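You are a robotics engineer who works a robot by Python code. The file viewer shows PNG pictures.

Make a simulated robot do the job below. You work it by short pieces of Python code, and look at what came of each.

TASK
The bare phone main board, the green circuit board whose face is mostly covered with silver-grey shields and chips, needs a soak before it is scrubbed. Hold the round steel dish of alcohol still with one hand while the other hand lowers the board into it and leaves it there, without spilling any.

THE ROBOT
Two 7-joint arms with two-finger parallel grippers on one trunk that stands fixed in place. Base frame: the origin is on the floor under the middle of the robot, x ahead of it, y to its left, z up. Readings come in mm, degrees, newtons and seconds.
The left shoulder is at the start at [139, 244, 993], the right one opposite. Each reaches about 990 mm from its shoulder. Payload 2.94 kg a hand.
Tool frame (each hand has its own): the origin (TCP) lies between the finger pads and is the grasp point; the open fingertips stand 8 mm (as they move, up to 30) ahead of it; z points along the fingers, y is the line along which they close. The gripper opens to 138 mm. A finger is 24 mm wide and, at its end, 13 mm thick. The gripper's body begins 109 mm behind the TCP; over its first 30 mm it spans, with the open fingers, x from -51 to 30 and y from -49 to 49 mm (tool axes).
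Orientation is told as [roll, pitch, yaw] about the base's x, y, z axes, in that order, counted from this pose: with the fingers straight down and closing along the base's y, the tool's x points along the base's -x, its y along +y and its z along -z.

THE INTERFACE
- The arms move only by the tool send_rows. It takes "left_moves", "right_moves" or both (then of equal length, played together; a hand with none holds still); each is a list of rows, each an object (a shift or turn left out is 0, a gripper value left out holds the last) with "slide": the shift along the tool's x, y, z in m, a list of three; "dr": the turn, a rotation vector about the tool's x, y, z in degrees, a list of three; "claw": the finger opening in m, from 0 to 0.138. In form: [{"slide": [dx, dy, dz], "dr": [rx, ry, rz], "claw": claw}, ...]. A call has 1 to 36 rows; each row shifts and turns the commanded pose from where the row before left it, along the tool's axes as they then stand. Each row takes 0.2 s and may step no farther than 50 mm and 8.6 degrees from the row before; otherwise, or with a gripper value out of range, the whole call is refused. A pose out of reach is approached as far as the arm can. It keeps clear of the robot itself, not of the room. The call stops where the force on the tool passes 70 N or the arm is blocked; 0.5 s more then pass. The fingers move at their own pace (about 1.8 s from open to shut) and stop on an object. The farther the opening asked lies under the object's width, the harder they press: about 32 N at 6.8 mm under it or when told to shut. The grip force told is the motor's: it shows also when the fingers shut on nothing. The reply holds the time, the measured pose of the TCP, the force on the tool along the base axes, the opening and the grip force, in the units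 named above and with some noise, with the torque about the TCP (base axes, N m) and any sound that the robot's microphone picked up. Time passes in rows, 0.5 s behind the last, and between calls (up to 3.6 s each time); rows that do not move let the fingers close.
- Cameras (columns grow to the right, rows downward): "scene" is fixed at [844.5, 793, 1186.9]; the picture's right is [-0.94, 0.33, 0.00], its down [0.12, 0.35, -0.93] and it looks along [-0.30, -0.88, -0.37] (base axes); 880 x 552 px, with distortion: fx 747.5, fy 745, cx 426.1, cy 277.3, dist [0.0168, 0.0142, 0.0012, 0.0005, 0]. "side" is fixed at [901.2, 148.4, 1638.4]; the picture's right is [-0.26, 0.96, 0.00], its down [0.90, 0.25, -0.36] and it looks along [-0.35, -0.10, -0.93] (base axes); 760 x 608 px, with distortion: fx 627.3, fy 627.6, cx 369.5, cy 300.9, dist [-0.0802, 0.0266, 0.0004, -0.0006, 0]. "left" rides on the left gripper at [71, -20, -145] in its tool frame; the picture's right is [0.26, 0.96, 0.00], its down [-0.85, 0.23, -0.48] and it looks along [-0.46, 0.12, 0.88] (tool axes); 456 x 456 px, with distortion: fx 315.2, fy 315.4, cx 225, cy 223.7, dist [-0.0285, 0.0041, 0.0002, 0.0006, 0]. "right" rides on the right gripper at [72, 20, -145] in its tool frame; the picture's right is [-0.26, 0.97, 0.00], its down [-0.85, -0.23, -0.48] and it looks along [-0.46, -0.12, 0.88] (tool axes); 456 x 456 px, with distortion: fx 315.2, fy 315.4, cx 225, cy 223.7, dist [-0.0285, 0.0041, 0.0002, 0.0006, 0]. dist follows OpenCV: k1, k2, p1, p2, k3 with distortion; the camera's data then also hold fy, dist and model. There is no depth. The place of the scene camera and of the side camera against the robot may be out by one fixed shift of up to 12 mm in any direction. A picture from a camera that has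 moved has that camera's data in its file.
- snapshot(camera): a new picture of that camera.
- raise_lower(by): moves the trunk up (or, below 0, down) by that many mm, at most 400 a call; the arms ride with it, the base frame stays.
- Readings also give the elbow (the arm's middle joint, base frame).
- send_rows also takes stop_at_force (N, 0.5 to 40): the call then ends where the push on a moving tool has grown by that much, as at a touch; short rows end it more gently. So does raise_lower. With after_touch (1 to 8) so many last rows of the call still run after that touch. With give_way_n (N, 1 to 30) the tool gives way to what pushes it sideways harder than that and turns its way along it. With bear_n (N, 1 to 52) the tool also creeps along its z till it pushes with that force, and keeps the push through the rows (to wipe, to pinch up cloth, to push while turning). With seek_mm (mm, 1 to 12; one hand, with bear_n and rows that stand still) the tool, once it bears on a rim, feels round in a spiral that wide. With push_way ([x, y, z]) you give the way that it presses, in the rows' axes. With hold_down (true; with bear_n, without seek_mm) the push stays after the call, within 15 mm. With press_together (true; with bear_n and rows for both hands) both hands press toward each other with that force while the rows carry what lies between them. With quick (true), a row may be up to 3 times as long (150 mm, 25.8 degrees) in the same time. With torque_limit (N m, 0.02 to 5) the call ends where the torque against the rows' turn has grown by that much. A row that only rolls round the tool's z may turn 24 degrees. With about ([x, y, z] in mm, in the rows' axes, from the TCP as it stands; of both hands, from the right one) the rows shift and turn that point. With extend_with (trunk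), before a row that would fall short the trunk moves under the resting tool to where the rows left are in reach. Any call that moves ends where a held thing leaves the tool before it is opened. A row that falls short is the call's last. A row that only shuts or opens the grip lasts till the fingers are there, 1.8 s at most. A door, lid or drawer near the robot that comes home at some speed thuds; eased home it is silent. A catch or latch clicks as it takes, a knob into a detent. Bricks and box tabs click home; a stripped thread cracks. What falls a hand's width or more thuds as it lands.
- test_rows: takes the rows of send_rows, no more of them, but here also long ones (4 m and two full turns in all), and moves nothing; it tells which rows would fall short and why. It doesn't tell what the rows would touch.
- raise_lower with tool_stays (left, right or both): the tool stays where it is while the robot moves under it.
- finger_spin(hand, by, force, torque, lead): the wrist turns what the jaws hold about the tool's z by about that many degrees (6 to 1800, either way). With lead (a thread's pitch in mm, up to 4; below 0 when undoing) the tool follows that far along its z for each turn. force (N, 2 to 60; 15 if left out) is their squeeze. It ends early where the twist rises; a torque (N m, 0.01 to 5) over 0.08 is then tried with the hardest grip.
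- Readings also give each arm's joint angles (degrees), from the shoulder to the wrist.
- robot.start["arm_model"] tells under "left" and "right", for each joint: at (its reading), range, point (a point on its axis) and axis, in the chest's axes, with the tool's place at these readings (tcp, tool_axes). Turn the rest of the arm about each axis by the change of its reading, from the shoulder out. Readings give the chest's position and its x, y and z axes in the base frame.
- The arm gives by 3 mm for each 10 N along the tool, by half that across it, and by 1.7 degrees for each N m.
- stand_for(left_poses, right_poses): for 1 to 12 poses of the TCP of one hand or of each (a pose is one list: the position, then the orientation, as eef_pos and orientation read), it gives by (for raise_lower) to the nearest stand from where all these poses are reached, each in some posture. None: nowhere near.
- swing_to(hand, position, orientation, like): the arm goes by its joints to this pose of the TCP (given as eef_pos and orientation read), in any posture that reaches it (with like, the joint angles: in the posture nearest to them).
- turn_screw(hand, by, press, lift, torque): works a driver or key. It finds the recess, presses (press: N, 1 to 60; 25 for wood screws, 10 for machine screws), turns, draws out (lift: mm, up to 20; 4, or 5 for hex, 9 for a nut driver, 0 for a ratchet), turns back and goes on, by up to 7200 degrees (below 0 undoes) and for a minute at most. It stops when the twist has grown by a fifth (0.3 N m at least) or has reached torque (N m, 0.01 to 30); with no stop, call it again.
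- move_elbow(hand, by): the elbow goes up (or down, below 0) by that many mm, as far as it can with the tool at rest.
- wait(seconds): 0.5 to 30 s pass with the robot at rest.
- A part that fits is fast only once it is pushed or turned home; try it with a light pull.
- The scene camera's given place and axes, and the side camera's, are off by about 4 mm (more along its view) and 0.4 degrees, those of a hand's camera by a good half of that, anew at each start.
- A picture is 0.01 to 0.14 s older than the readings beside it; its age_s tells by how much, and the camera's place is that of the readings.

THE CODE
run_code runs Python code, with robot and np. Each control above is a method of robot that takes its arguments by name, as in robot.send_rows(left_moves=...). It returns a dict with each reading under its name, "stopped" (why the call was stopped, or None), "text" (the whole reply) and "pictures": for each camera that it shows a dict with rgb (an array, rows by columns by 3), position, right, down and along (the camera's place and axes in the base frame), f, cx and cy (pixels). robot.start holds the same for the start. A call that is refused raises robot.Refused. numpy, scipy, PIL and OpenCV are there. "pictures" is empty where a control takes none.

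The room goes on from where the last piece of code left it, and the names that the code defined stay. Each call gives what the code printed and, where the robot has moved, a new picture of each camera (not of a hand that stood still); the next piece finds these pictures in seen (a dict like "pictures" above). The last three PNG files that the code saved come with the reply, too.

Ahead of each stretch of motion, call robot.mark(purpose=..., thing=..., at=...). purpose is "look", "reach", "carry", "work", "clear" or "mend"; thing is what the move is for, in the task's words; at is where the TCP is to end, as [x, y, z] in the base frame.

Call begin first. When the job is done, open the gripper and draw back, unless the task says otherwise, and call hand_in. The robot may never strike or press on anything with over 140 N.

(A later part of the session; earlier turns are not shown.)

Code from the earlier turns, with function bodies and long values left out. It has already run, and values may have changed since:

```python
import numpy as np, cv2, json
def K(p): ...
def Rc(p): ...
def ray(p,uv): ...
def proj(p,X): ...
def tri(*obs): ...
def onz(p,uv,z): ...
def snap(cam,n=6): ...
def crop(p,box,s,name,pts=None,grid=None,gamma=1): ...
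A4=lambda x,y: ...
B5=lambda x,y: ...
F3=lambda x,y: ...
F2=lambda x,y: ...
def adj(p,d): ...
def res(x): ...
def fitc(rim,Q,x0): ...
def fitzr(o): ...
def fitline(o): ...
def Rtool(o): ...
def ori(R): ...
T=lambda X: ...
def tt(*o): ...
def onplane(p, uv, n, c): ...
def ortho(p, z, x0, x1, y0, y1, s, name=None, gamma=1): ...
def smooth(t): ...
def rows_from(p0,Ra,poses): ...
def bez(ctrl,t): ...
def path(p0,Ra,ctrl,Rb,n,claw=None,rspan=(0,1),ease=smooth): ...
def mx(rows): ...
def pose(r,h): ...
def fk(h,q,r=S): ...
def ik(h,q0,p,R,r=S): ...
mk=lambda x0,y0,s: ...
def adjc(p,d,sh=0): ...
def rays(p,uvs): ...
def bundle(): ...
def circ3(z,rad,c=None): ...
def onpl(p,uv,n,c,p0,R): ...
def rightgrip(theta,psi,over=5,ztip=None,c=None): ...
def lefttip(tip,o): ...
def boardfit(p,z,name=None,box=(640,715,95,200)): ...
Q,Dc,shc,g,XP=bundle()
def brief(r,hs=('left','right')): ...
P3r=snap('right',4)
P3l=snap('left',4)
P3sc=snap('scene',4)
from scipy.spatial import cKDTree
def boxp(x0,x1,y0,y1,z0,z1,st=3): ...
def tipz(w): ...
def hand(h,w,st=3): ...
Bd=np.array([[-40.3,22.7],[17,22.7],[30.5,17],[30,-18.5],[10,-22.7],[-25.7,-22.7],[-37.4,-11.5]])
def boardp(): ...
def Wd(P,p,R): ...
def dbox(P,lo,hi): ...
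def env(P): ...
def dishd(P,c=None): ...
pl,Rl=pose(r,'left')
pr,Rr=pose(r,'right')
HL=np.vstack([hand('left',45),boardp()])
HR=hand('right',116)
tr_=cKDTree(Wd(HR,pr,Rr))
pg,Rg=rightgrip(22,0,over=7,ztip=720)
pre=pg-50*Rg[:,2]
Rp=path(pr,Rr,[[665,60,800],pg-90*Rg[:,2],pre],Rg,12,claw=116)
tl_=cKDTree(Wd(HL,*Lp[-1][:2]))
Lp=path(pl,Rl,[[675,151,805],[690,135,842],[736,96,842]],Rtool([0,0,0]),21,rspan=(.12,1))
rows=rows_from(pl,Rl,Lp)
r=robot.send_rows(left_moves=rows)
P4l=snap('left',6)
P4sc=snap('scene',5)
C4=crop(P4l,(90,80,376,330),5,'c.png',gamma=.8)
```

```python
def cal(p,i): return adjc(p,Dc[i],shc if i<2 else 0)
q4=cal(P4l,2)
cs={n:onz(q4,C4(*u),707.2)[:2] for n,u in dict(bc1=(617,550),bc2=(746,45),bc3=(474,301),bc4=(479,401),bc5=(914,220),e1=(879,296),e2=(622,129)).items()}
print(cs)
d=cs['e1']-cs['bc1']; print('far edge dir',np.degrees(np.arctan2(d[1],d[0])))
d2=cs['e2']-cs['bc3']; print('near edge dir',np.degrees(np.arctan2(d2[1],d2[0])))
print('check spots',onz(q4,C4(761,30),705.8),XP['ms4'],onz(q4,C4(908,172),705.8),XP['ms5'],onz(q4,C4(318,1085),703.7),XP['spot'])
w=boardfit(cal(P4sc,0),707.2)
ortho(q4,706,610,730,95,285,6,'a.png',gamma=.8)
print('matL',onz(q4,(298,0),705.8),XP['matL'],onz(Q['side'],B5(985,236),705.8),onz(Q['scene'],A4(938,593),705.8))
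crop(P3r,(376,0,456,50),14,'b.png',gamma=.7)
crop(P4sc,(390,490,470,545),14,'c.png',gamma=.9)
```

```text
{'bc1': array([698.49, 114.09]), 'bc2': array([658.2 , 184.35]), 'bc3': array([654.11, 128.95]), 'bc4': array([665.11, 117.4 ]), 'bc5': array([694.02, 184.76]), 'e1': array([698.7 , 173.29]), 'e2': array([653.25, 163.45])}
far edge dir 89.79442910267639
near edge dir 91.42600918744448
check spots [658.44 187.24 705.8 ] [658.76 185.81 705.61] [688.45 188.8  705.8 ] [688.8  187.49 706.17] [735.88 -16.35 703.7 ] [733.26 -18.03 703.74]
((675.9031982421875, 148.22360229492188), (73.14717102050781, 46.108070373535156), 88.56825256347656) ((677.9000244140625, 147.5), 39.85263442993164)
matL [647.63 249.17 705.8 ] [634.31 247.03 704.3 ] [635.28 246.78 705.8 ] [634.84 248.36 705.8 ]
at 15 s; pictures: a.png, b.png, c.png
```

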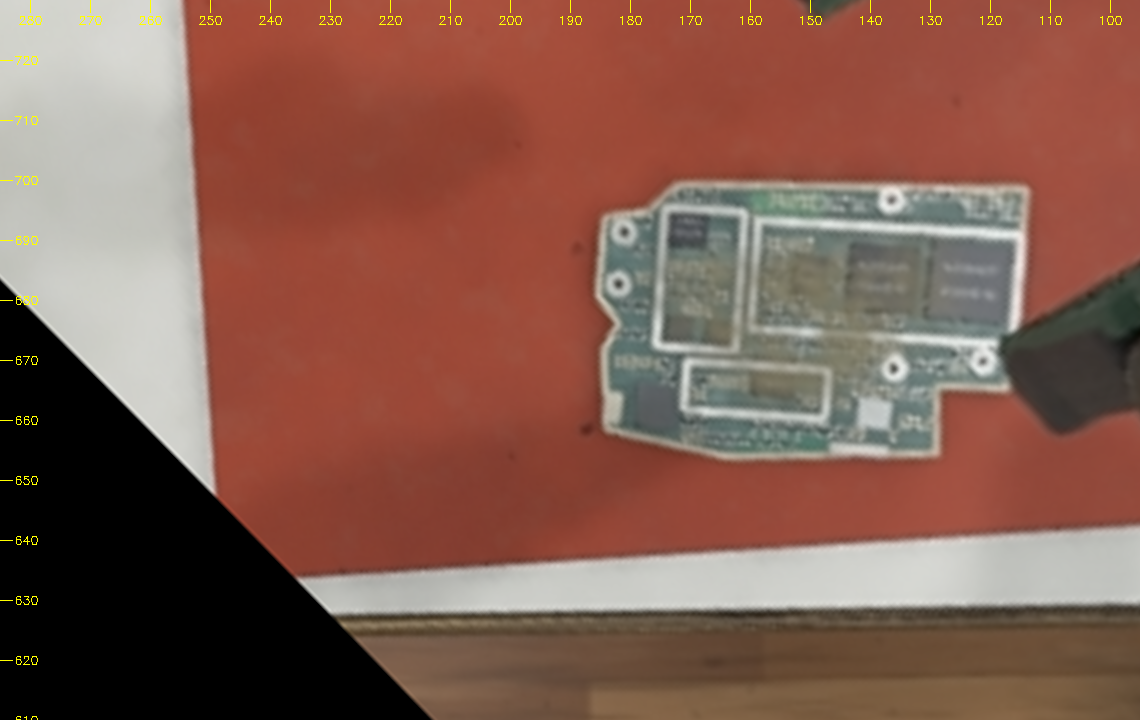

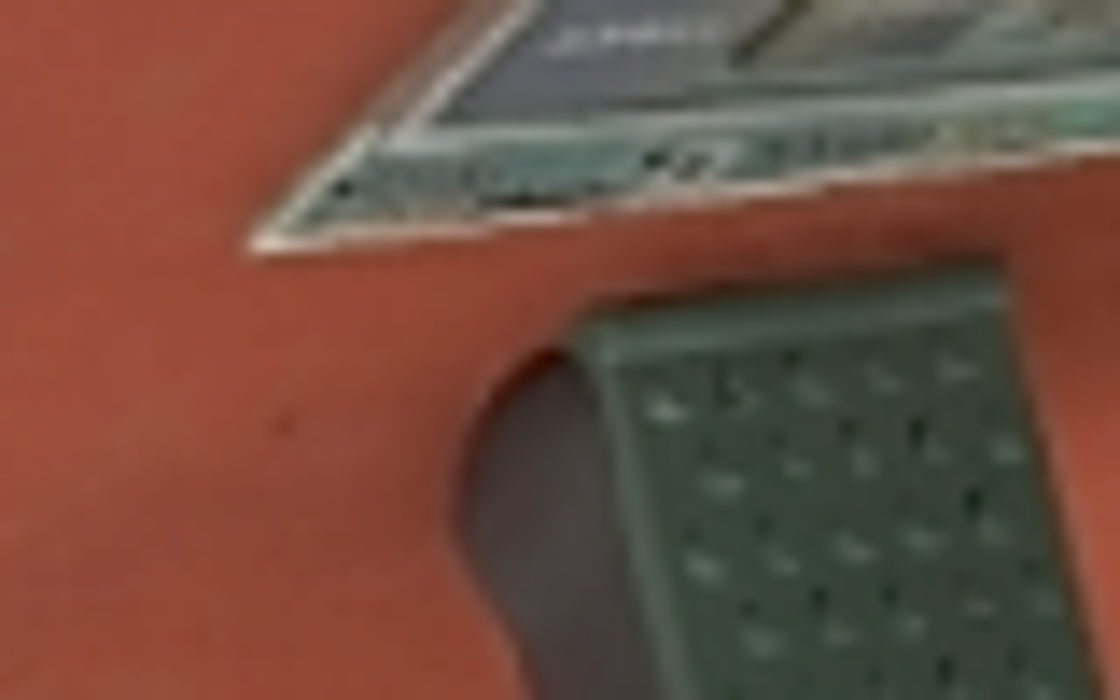

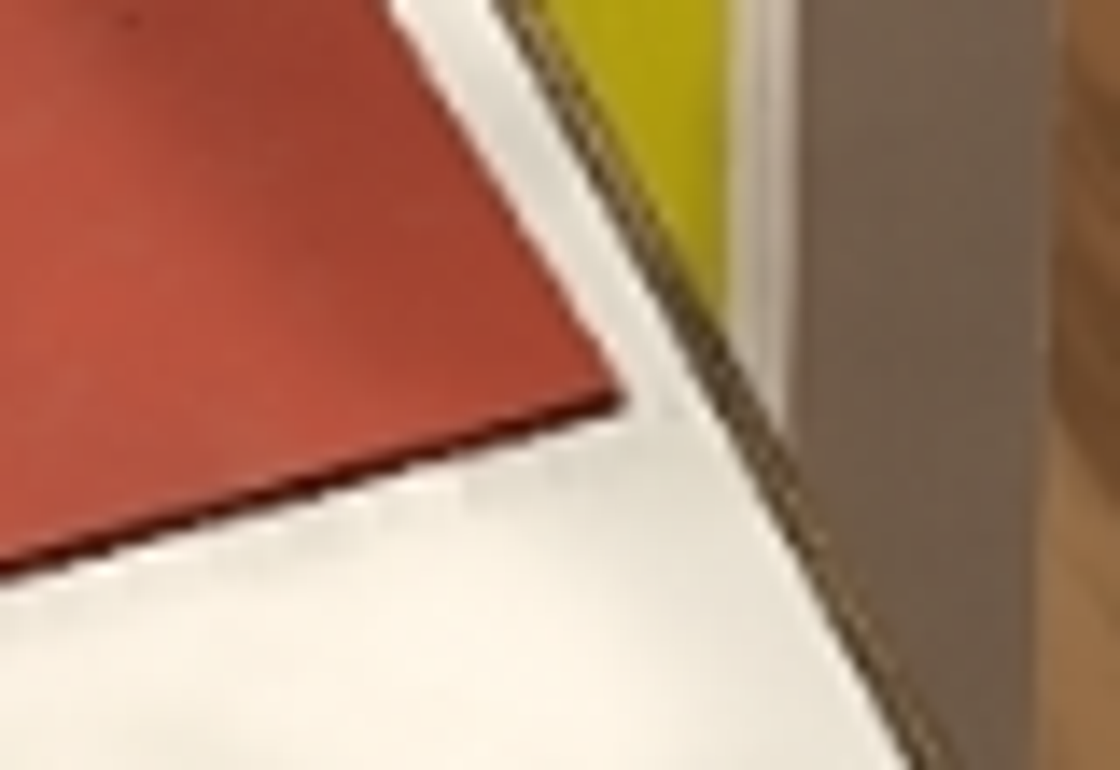

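```python
from scipy.optimize import minimize
cc,cr_=cv2.minEnclosingCircle(np.array(list(cs.values()),np.float32)); print(cc,cr_)
order=['bc1','e1','bc5','bc2','e2','bc3','bc4']
Bd0=np.array([[cs[n][1]-cc[1],cs[n][0]-676.1] for n in order]); print(Bd0)
F45=hand('left',45,2);F45=F45[F45[:,2]>-80];F49=hand('left',48.5,2);F49=F49[F49[:,2]>-80]
prof=cKDTree(np.vstack([np.linspace(a,b,150) for a,b in (((0,706.5),(39,706.5)),((39,706.5),(43,710.5)),((43,710.5),(44.6,721)),((44.6,721),(45.6,736)))]))
def dishd(P,c=None):
    c=g[:2] if c is None else c
    return prof.query(np.c_[np.linalg.norm(P[:,:2]-c,axis=1),P[:,2]])[0].min()-.5
def dbench(P):
    q=np.maximum(np.array([g[6],g[8]])-P[:,[0,2]],P[:,[0,2]]-np.array([1300,g[9]])); return (np.linalg.norm(q.clip(0),axis=1)+q.max(1).clip(max=0)).min()
def clear(d,z,al,F,Bp):
    p,R=lefttip([g[0]+d,g[1]-.3,z],[0,-al,0]); f=Wd(F,p,R); b=Wd(Bp,p,R)
    return np.array([dbench(f),dishd(f[f[:,2]<750]) if (f[:,2]<750).any() else 99,dishd(b),dbench(b)])
for off in (3,5,7):
    Bd=Bd0-[off,0]; Bp=boardp()
    for z,F in ((742,F45),(732,F45),(722,F45),(714,F49),(711,F49)):
        best=max(((clear(d,z,al,F,Bp).min(),d,al) for d in np.arange(-9,0,.5) for al in (2,4,6,8,10,12)))
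        print(off,z,np.round(best,1),clear(best[1],z,best[2],F,Bp).round(1))
```

```text
(678.343017578125, 149.22271728515625) 40.497047424316406
[[-35.13  22.39]
 [ 24.06  22.6 ]
 [ 35.54  17.92]
 [ 35.13 -17.9 ]
 [ 14.23 -22.85]
 [-20.27 -21.99]
 [-31.82 -10.99]]
3 742 [ 3.4 -8.5  4. ] [3.5 6.3 3.4 5.4]
3 732 [ 3.2 -5.  12. ] [ 3.4  4.6  3.2 10.2]
3 722 [ 3.3 -3.5 12. ] [ 3.3  3.7  3.6 20.2]
3 714 [ 1.4 -4.   6. ] [ 1.4  1.8  1.4 32.1]
3 711 [ 0.1 -2.5  6. ] [ 0.1  1.   0.2 35.1]
5 742 [ 4. -9.  4.] [4.  6.1 4.  5.3]
5 732 [ 4.1 -6.  12. ] [4.4 4.1 4.1 9.8]
5 722 [ 3.2 -5.  10. ] [ 3.7  3.2  3.6 21.1]
5 714 [ 1.6 -4.5  6. ] [ 1.9  1.6  1.9 31.9]
5 711 [ 0.7 -4.5  4. ] [ 0.7  0.8  1.1 36.3]
7 742 [ 4. -9.  4.] [4.  6.1 5.3 5.1]
7 732 [ 4.1 -6.  12. ] [4.4 4.1 5.7 9.4]
7 722 [ 2.9 -7.   6. ] [ 3.5  2.9  3.1 23.7]
7 714 [ 1.2 -6.   4. ] [ 2.   1.3  1.2 33.1]
7 711 [ 0.5 -6.   2. ] [ 0.8  0.6  0.5 37.6]
at 15 s; pictures: none, as the robot has not moved
```

```python
pl,Rl=pose(r,'left')
Rb=Rtool([0,0,-89.8]); tgt=np.array([676.3,152.4,736.0])
Lp=path(pl,Rl,[tgt+[0,0,50],tgt+[0,0,25],tgt+[0,0,1.0]],Rb,10,claw=58,rspan=(0,.7))
Lp+=[(tgt,Rb,58)]
rows=rows_from(pl,Rl,Lp); print(mx(rows))
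robot.mark(purpose='mend',thing='phone main board',at=tgt.tolist())
r=robot.send_rows(left_moves=rows); brief(r,['left'])
P5l=snap('left',3)
C3=crop(P5l,(110,80,346,300),5,'c.png',gamma=.8)
```

```text
(np.float64(10.9), np.float64(6.1))
t 17.7 stopped: None
left [675.1, 152.3, 736.0] [-0.1, 0.1, -89.6] F [0.6, 1.0, -0.7] T [0.0, 0.03, -0.02] open 58.2 grip 0.1 elbow [462.0, 434.6, 975.8]
at 18 s; pictures: scene, left, side, c.png
```

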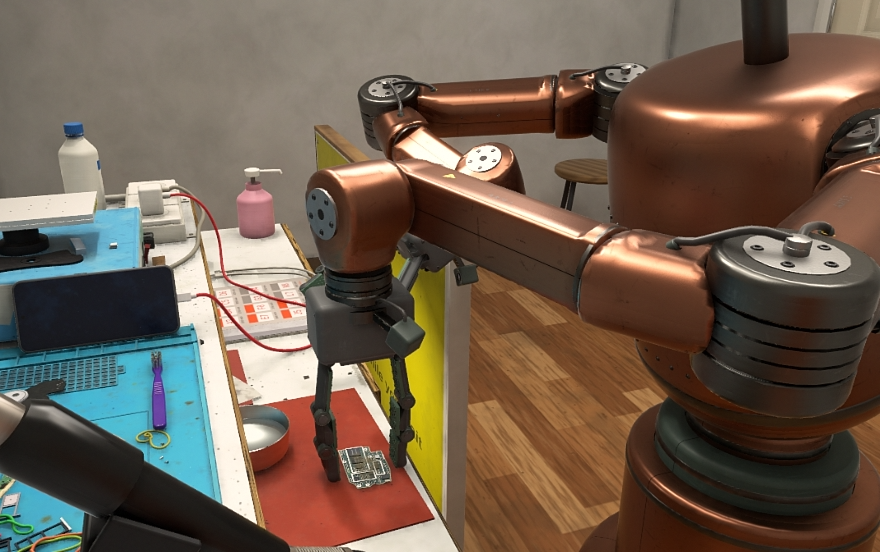

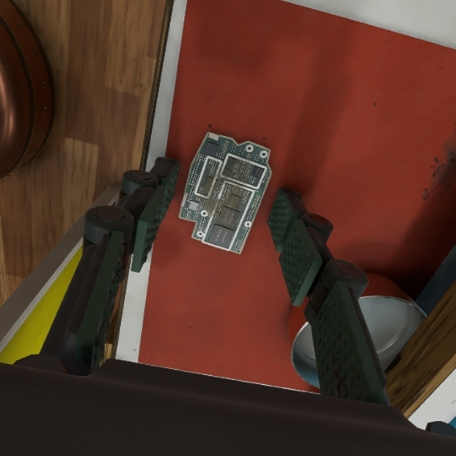

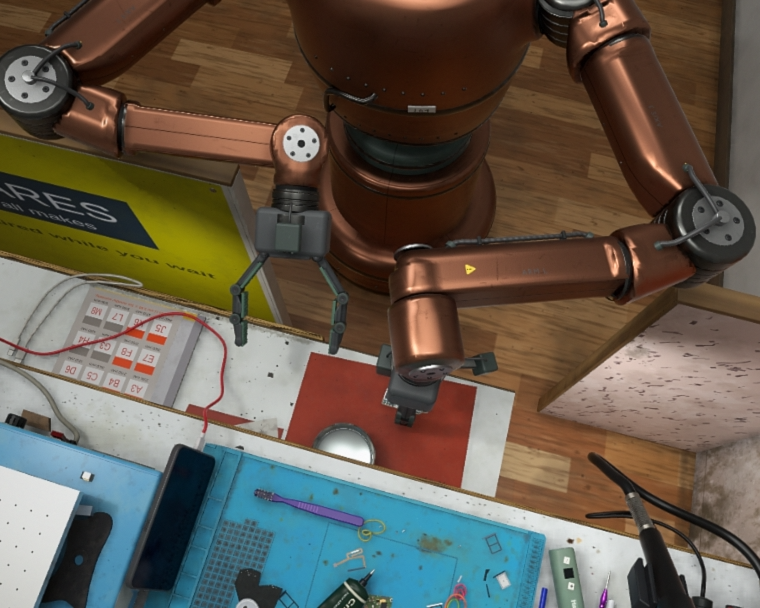

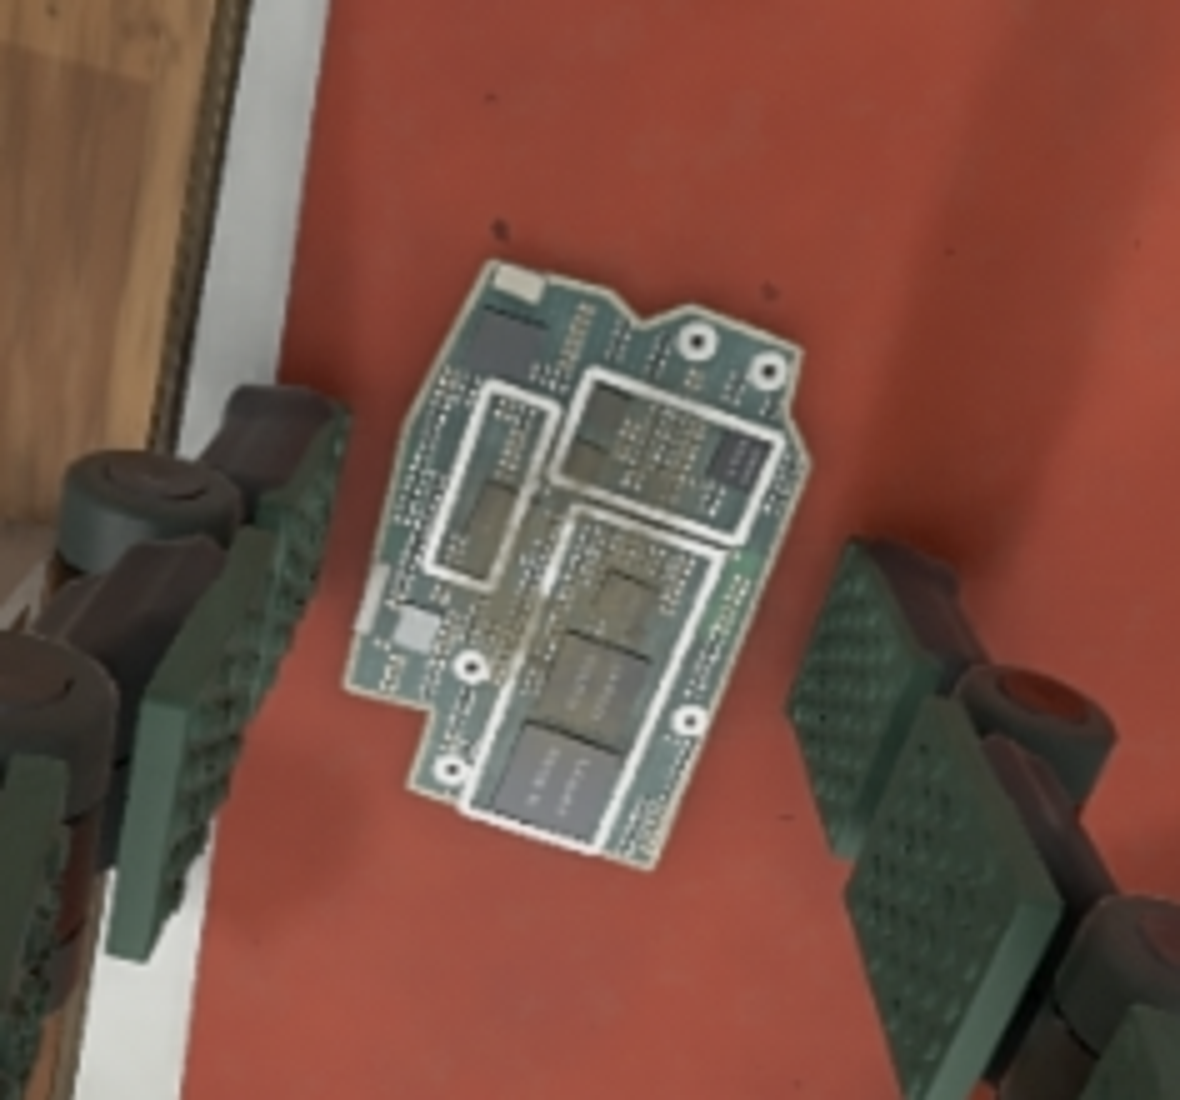

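```python
robot.mark(purpose='mend',thing='phone main board',at=[641,242,737])
rows=[{'slide':[0,0,.0005],'claw':.042}]+[{'claw':.042}]*2
r=robot.send_rows(left_moves=rows); brief(r,['left'])
P5a=snap('left',5)
if 43.5<r['left_opening']<46.5 and r['left_gripper_force']>5:
    pl,Rl=pose(r,'left')
    p0=np.array([pl[0],pl[1],735.5]); p1=np.array([pl[0],pl[1],737.0])
    Lp=[(p1,Rl,None)]+path(p1,Rl,[[641,242,737.0]],Rtool([0,0,-42.1]),11)
    rows=rows_from(p0,Rl,Lp); print(mx(rows))
    r=robot.send_rows(left_moves=rows); brief(r,['left'])
P5l=snap('left',5);P5sc=snap('scene',5)
C5=crop(P5l,(110,80,346,300),5,'c.png',gamma=.8);A5=crop(P5sc,(370,452,500,552),8,'a.png',gamma=.8)
```

```text
t 19.0 stopped: None
left [674.9, 151.8, 736.4] [0.0, 0.0, -89.6] F [0.9, -0.2, 3.0] T [0.02, 0.03, -0.01] open 44.9 grip 9.4 elbow [462.0, 434.6, 975.8]
(np.float64(13.1), np.float64(6.5))
t 22.1 stopped: None
left [642.8, 241.2, 738.5] [-0.1, 0.1, -42.4] F [-0.5, -0.4, -0.6] T [-0.01, 0.03, 0.01] open 44.9 grip 9.0 elbow [402.9, 509.1, 987.5]
at 22 s; pictures: scene, left, side, c.png, a.png
```

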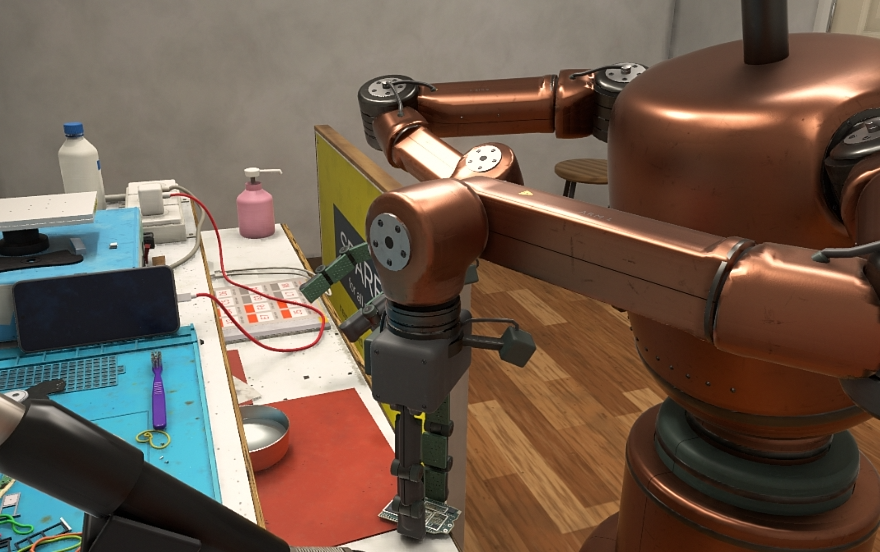

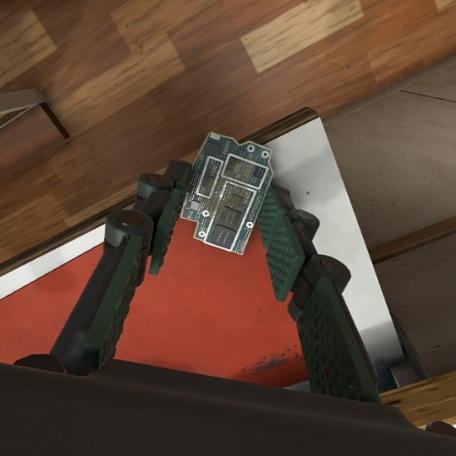

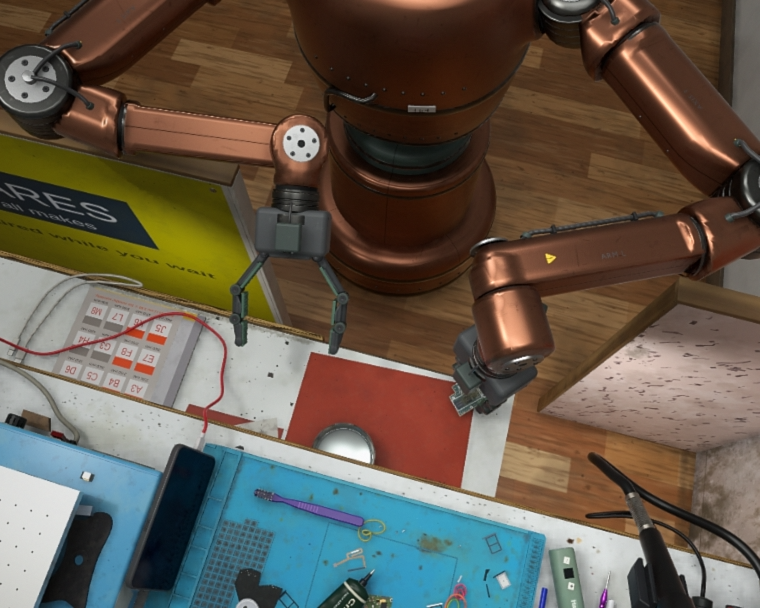

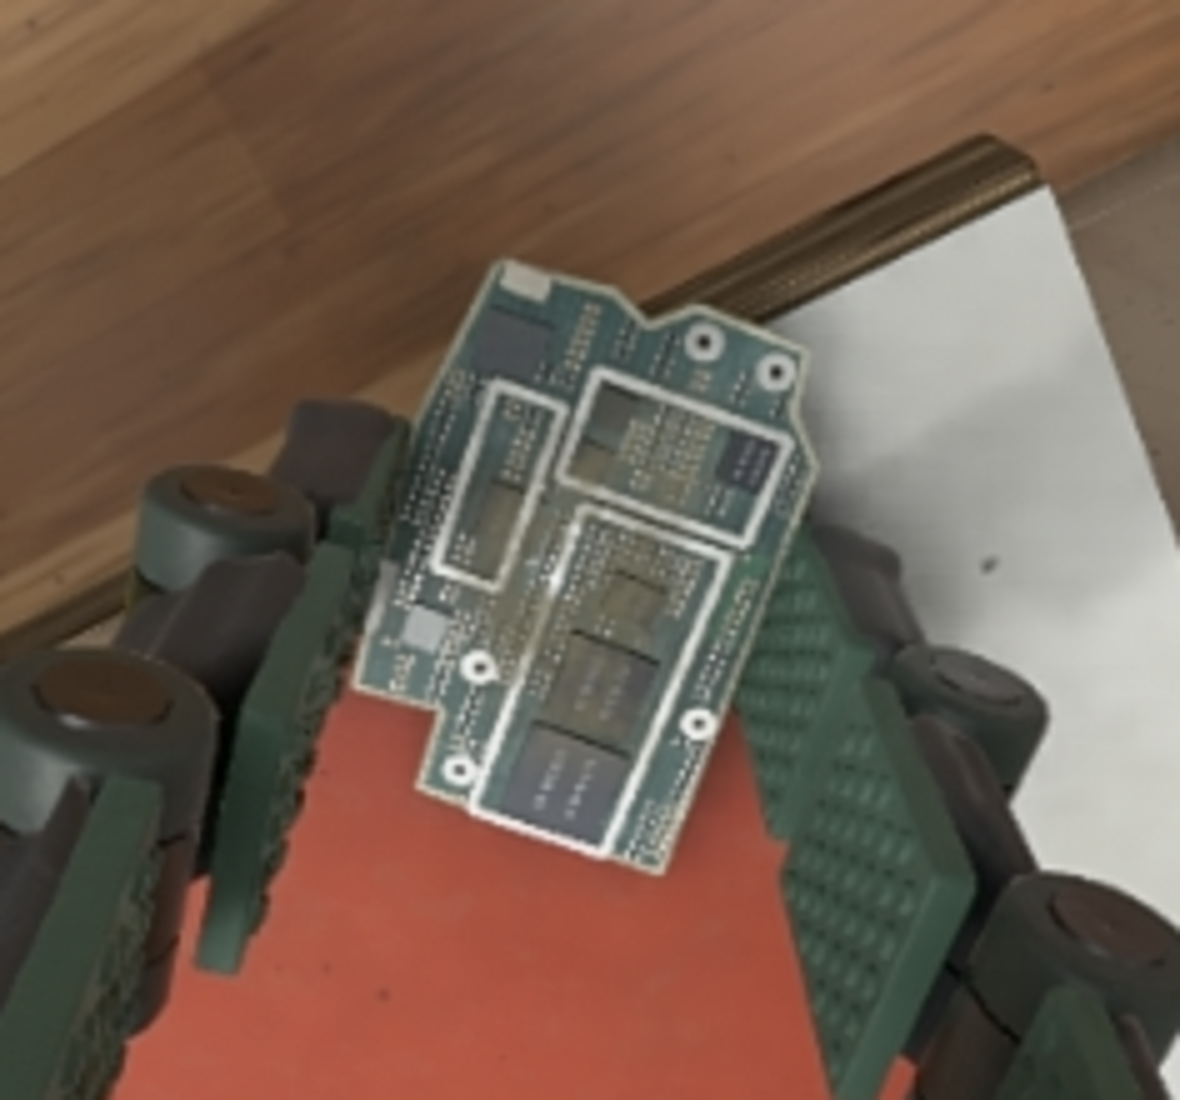

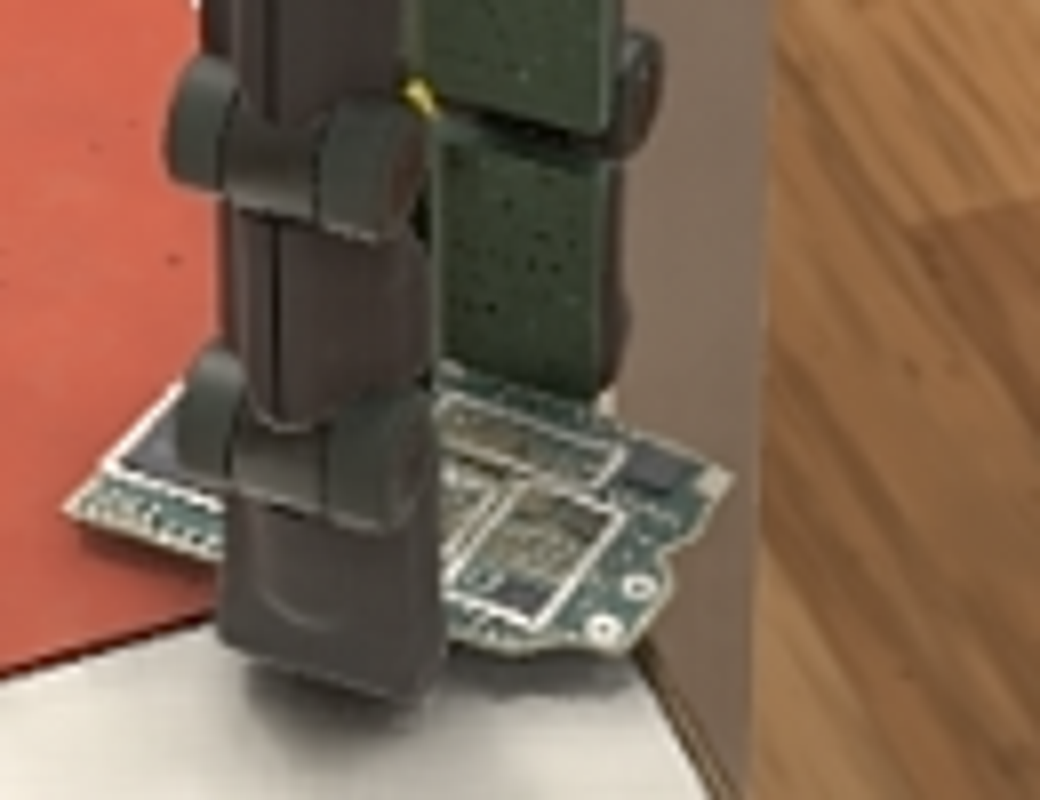

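```python
def holes(p,guess):
    G=np.asarray(p['rgb'],np.float32).mean(2); out=[]
    for u,v in guess:
        def sc_(x):
            a=np.linspace(0,2*np.pi,24,endpoint=False)
            from scipy.ndimage import map_coordinates
            ring=map_coordinates(G,[x[1]+2.5*np.sin(a),x[0]+2.5*np.cos(a)],order=3,prefilter=False).mean()
            c=map_coordinates(G,[x[1]+.4*np.sin(a),x[0]+.4*np.cos(a)],order=3,prefilter=False).mean()
            return c-ring
        b=min(((sc_((u+i,v+j)),u+i,v+j) for i in range(-5,6) for j in range(-5,6)))
        out.append(minimize(sc_,b[1:],method='Nelder-Mead',options=dict(xatol=.005,initial_simplex=np.array(b[1:])+[[0,0],[.5,0],[0,.5]])).x)
    return np.array(out)
gs=[C5(*q) for q in ((704,342),(775,373),(479,667),(698,724),(459,769))]
h0,h1=holes(P5a,gs),holes(P5l,gs); print(h1-h0)
pl,Rl=pose(r,'left'); q5=cal(P5l,2); s5=cal(P5sc,0)
Tt=lambda X:((np.array(X)-pl)@Rl).round(1)
print('corner in tool',Tt([634.5,247.7,705.8]))
print('board',[Tt(tri((q5,C5(*a)),(s5,A5(*b)))[0]) for a,b in (((664,876),(62,512)),((499,259),(735,473)),((811,350),(628,655)))])
print('left edge',[Tt(onz(q5,u,705.8)) for u in ((308,378),(297,330))],[Tt(onz(s5,A5(*u),705.8)) for u in ((10,668),(210,610))])
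print('near edge',[Tt(onz(q5,u,705.8)) for u in ((2,299),(102,244))])
ortho(q5,705.8,590,700,180,310,8,'a.png',gamma=.8);
```

```text
[[-0.   -0.01]
 [-0.   -0.01]
 [ 0.04  0.01]
 [ 0.03  0.05]
 [-0.01  0.  ]]
corner in tool [10.5 -0.7 32.7]
board [array([-38.5,  22.6,  28.8]), array([ 32.3, -17.2,  30.3]), array([32.2, 18.4, 29.1])]
left edge [array([-148.3,  115. ,   32.2]), array([-96.6,  84.4,  32.4])] [array([-34.1,  45. ,  32.6]), array([-17.1,  27. ,  32.6])]
near edge [array([-126.2, -137.2,   32.7]), array([-57.3, -68.3,  32.7])]
at 22 s; pictures: a.png
```

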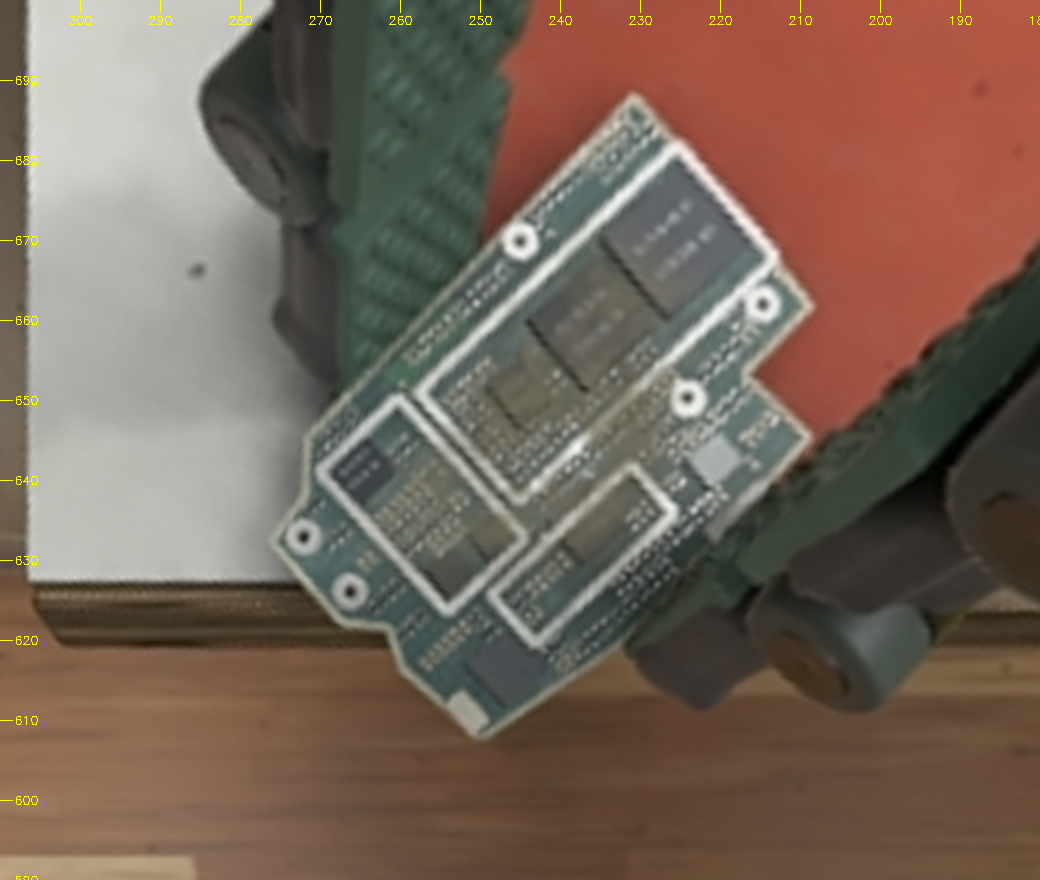

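```python
robot.mark(purpose='mend',thing='phone main board',at=[640.4,243.4,734])
rows=[{'slide':[.001,0,.0014]},{'slide':[0,0,.0007]},{},{'claw':.050},{'slide':[.0022,0,.0008]},{'slide':[0,0,.0012]},{'slide':[0,0,.0008]}]
r=robot.send_rows(left_moves=rows); brief(r,['left'])
P6l=snap('left',4);P6sc=snap('scene',4)
C5=crop(P6l,(110,80,346,300),5,'c.png',gamma=.8);A5=crop(P6sc,(370,452,500,552),8,'a.png',gamma=.8)
print(holes(P6l,gs)-h1)
```

```text
t 23.8 stopped: None
left [639.2, 243.1, 734.1] [0.0, 0.0, -42.4] F [-1.7, 0.4, 2.0] T [0.06, -0.04, 0.0] open 50.0 grip 0.0 elbow [401.7, 514.5, 987.3]
[[-1.79  5.2 ]
 [-1.86  4.92]
 [-1.28  5.36]
 [-1.11  4.26]
 [-1.    5.25]]
at 24 s; pictures: scene, left, side, c.png, a.png
```

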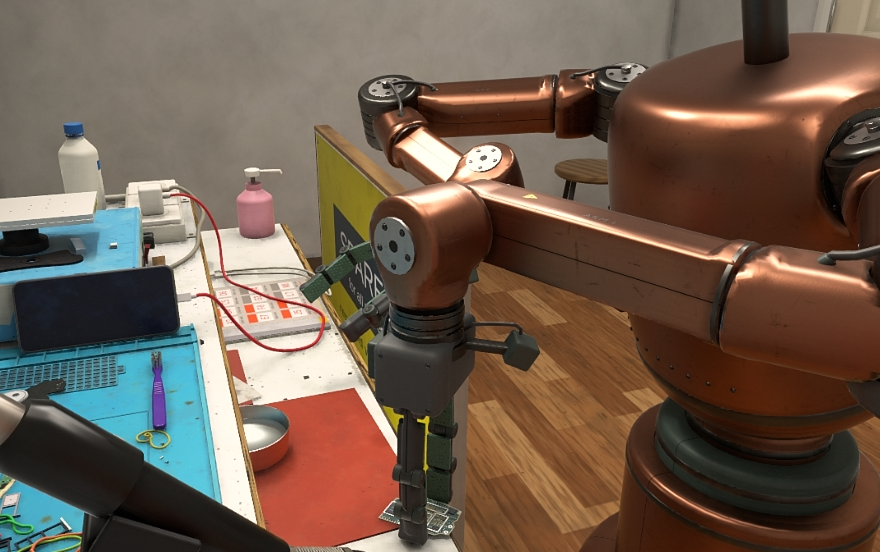

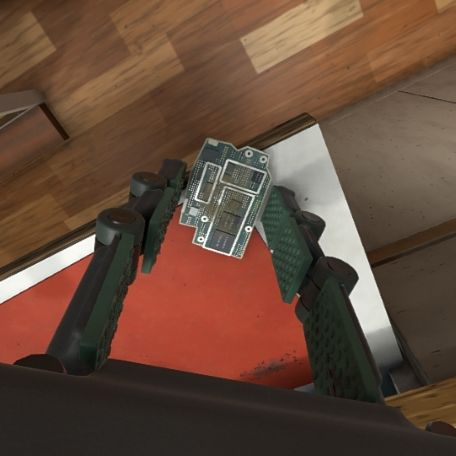

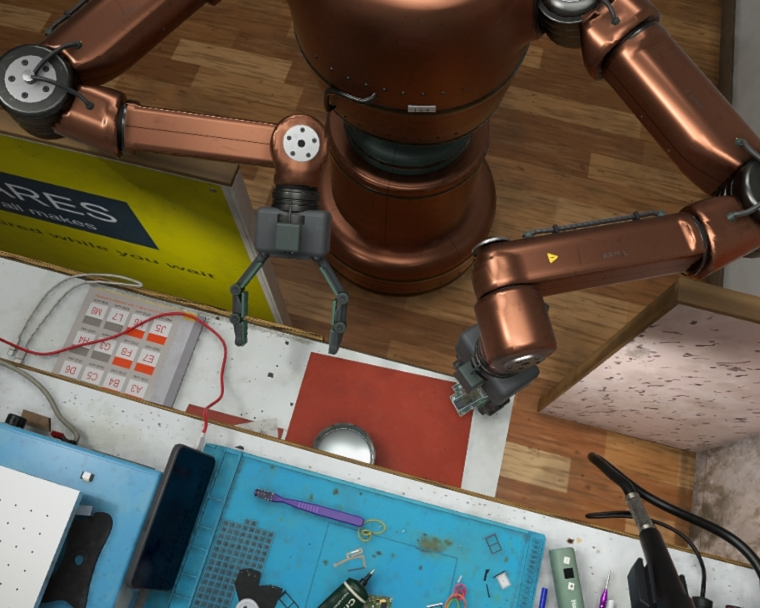

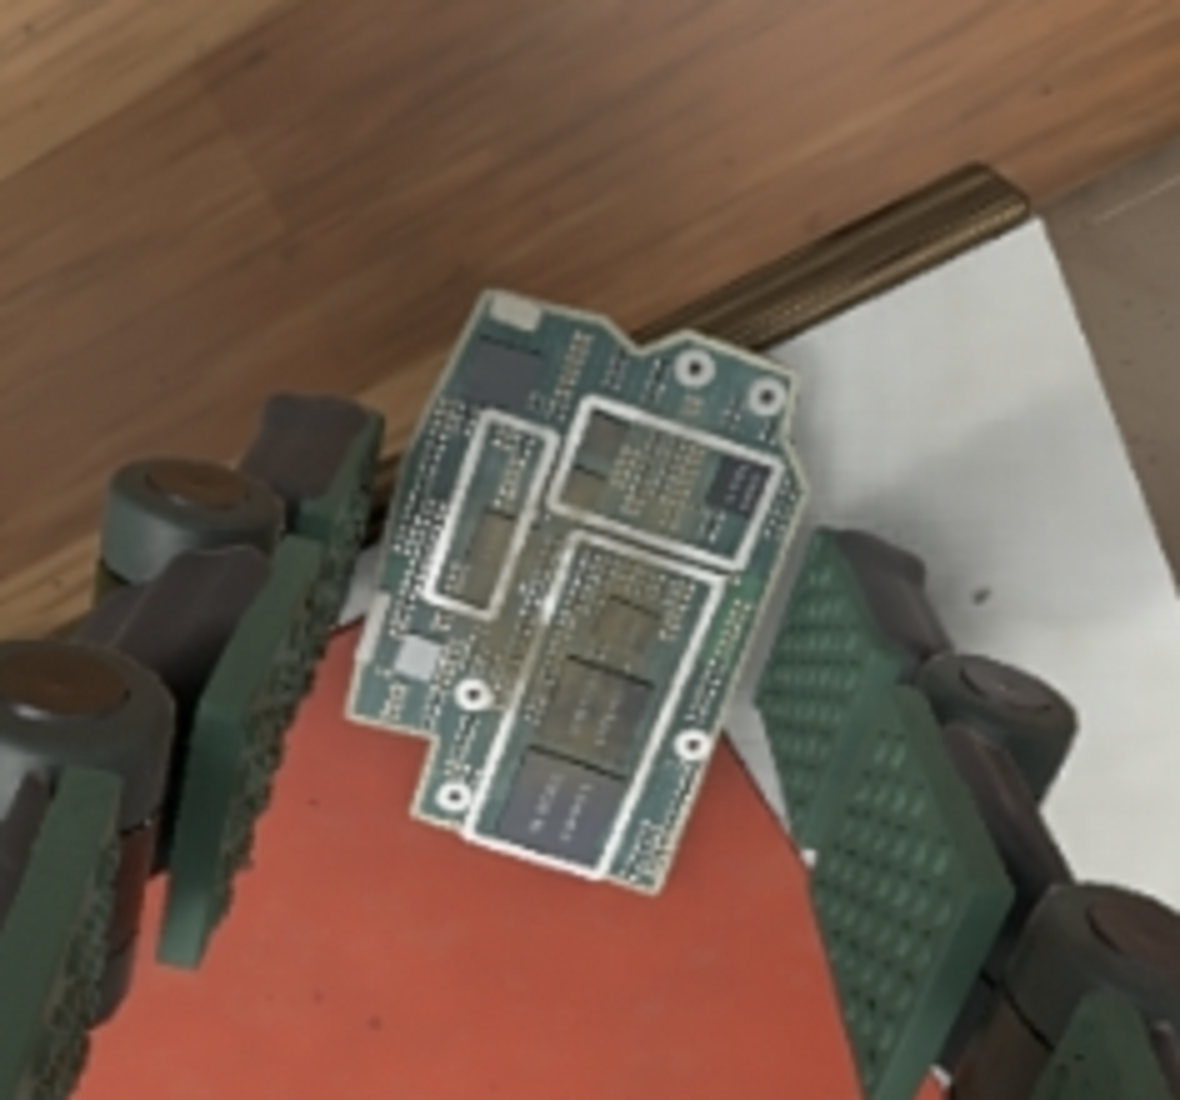

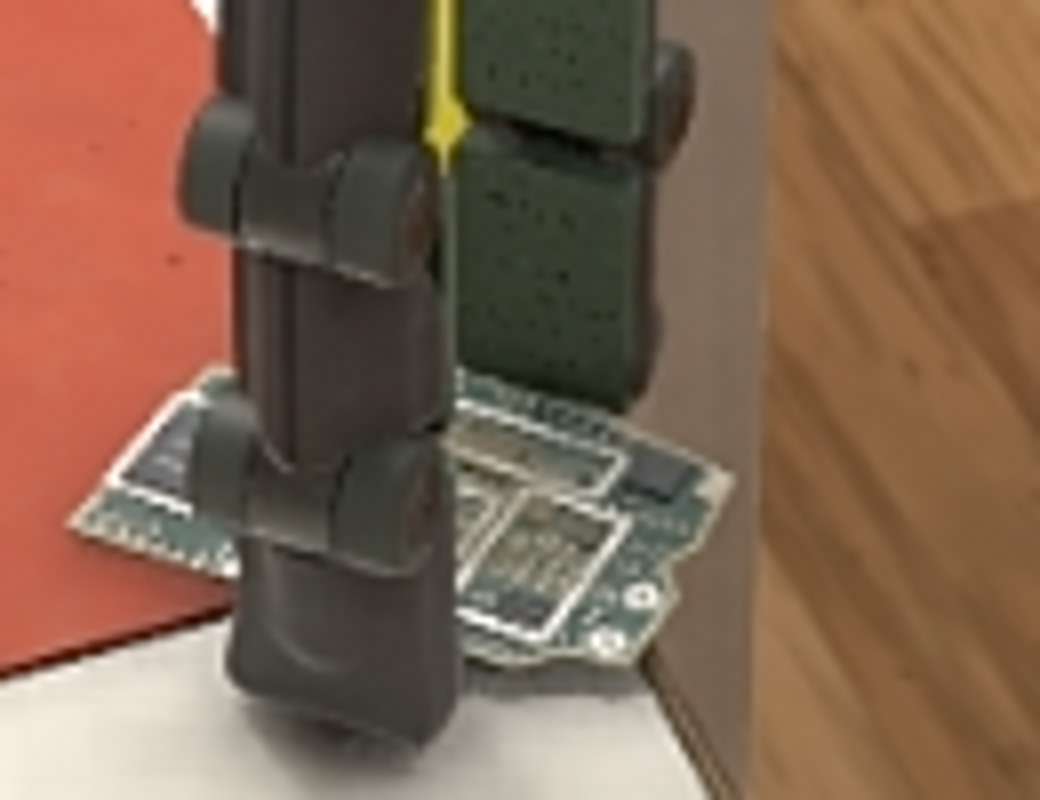

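```python
r=robot.send_rows(left_moves=[{'claw':.0415}]); brief(r,['left'])
P7l=snap('left',5)
pl,Rl=pose(r,'left'); pr,Rr=pose(r,'right')
pg,Rg=rightgrip(22,0,over=7,ztip=720)
Rp=path(pr,Rr,[[665,60,800],pg-95*Rg[:,2],pg-70*Rg[:,2],pg-14*Rg[:,2]],Rg,15,claw=108)
HL=np.vstack([hand('left',45),boardp()]); HR=hand('right',108)
tl_=cKDTree(Wd(HL,pl,Rl))
cl=np.array([[tl_.query(Wd(HR,p,R))[0].min(),*env(Wd(HR,p,R)).values(),dishd(Wd(HR,p,R))] for p,R,c in Rp]); print(cl.min(0))
rows=rows_from(pr,Rr,Rp); t=robot.test_rows(right_moves=rows)['text']; print(mx(rows),t)
q=np.array(r['right_joint angles'])
for p,R,c in Rp:
    q=ik('right',q,p,R,r)
print(fk('right',q,r)[2][3:6])
```

```text
t 24.7 stopped: None
left [639.5, 243.0, 734.2] [-0.1, -0.1, -42.5] F [1.0, -0.3, 5.5] T [-0.01, -0.02, -0.03] open 44.8 grip 12.1 elbow [398.4, 513.8, 986.8]
[57.44 18.9   9.7   8.33]
(np.float64(19.7), np.float64(1.3)) every row is in reach
[[ 503.67 -265.52  907.1 ]
 [ 523.21 -162.9   858.85]
 [ 522.56   79.42  830.78]]
at 25 s; pictures: scene, left, side
```

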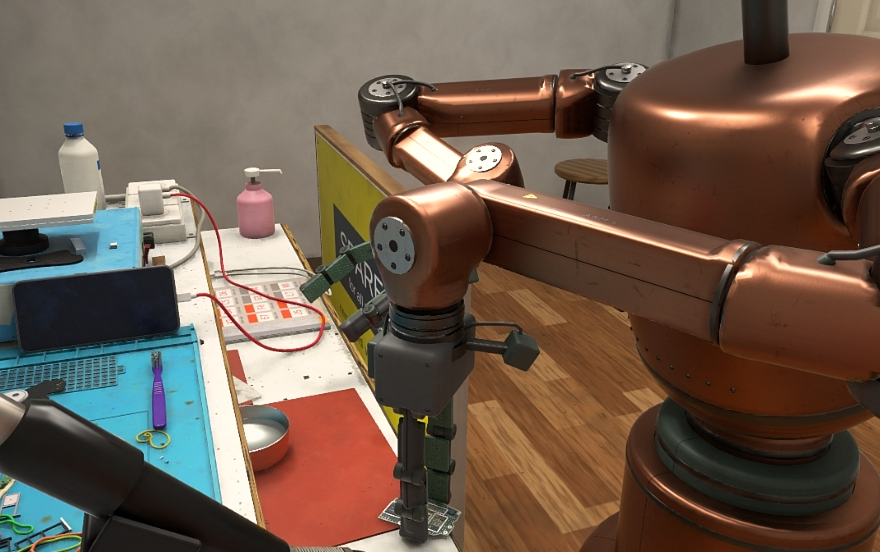

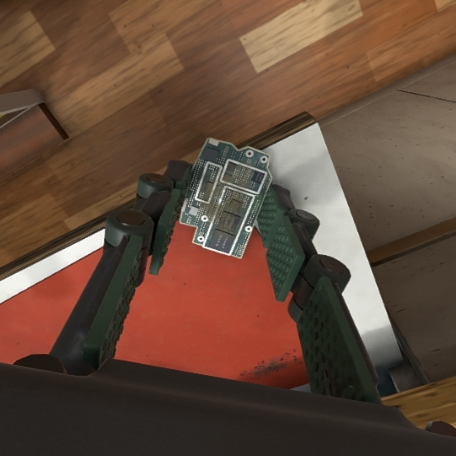

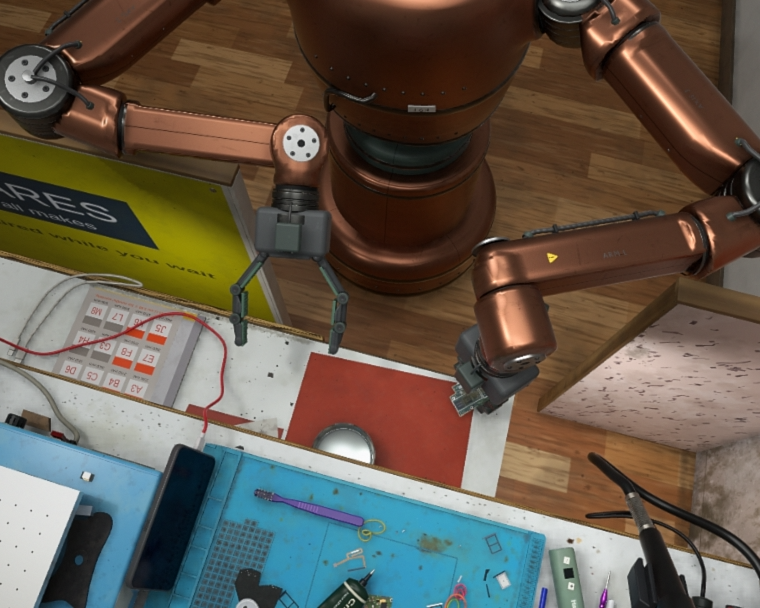

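```python
def armclear(h,q,r):
    a,b,pts=fk(h,q,r); out=[]
    for (i,j,r0,r1) in ((1,3,50,70),(3,4,70,45),(4,5,45,78)):
        out.append(min(dbox((pts[i]*(1-t)+pts[j]*t)[None],[415,-1100,0],[457,-190,813])-(r0*(1-t)+r1*t) for t in np.linspace(0,1,15)))
    return np.round(out)
q=np.array(r['right_joint angles']); m=[]
for p,R,c in Rp:
    q=ik('right',q,p,R,r); m.append(armclear('right',q,r))
m=np.array(m); print(m.min(0))
if m.min()>22:
    robot.mark(purpose='reach',thing='round steel dish of alcohol',at=pg.round(1).tolist())
    r=robot.send_rows(right_moves=rows); brief(r); r8=r
    print(Rp[-1][0],armclear('right',r['right_joint angles'],r))
    P8r=snap('right',5);P8sc=snap('scene',5);P8sd=snap('side',5)
    C8=crop(P8r,(20,100,436,330),3,'c.png',gamma=.7);A8=crop(P8sc,(220,360,380,490),8,'a.png',gamma=.8);B8=crop(P8sd,(280,370,420,480),9,'b.png',gamma=.8)
```

```text
[34. 32. 37.]
t 28.2 stopped: None
left [639.5, 243.0, 734.2] [-0.1, -0.2, -42.5] F [0.6, -0.5, 4.5] T [-0.05, 0.0, 0.03] open 44.8 grip 11.8 elbow [403.2, 512.1, 988.7]
right [760.4, 82.0, 736.9] [-0.1, -67.7, 0.2] F [0.2, -0.2, 0.4] T [-0.01, 0.03, -0.03] open 107.9 grip 0.1 elbow [503.0, -265.8, 907.2]
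[760.84  79.47 734.53] [33. 32. 40.]
at 28 s; pictures: scene, right, side, c.png, a.png, b.png
```

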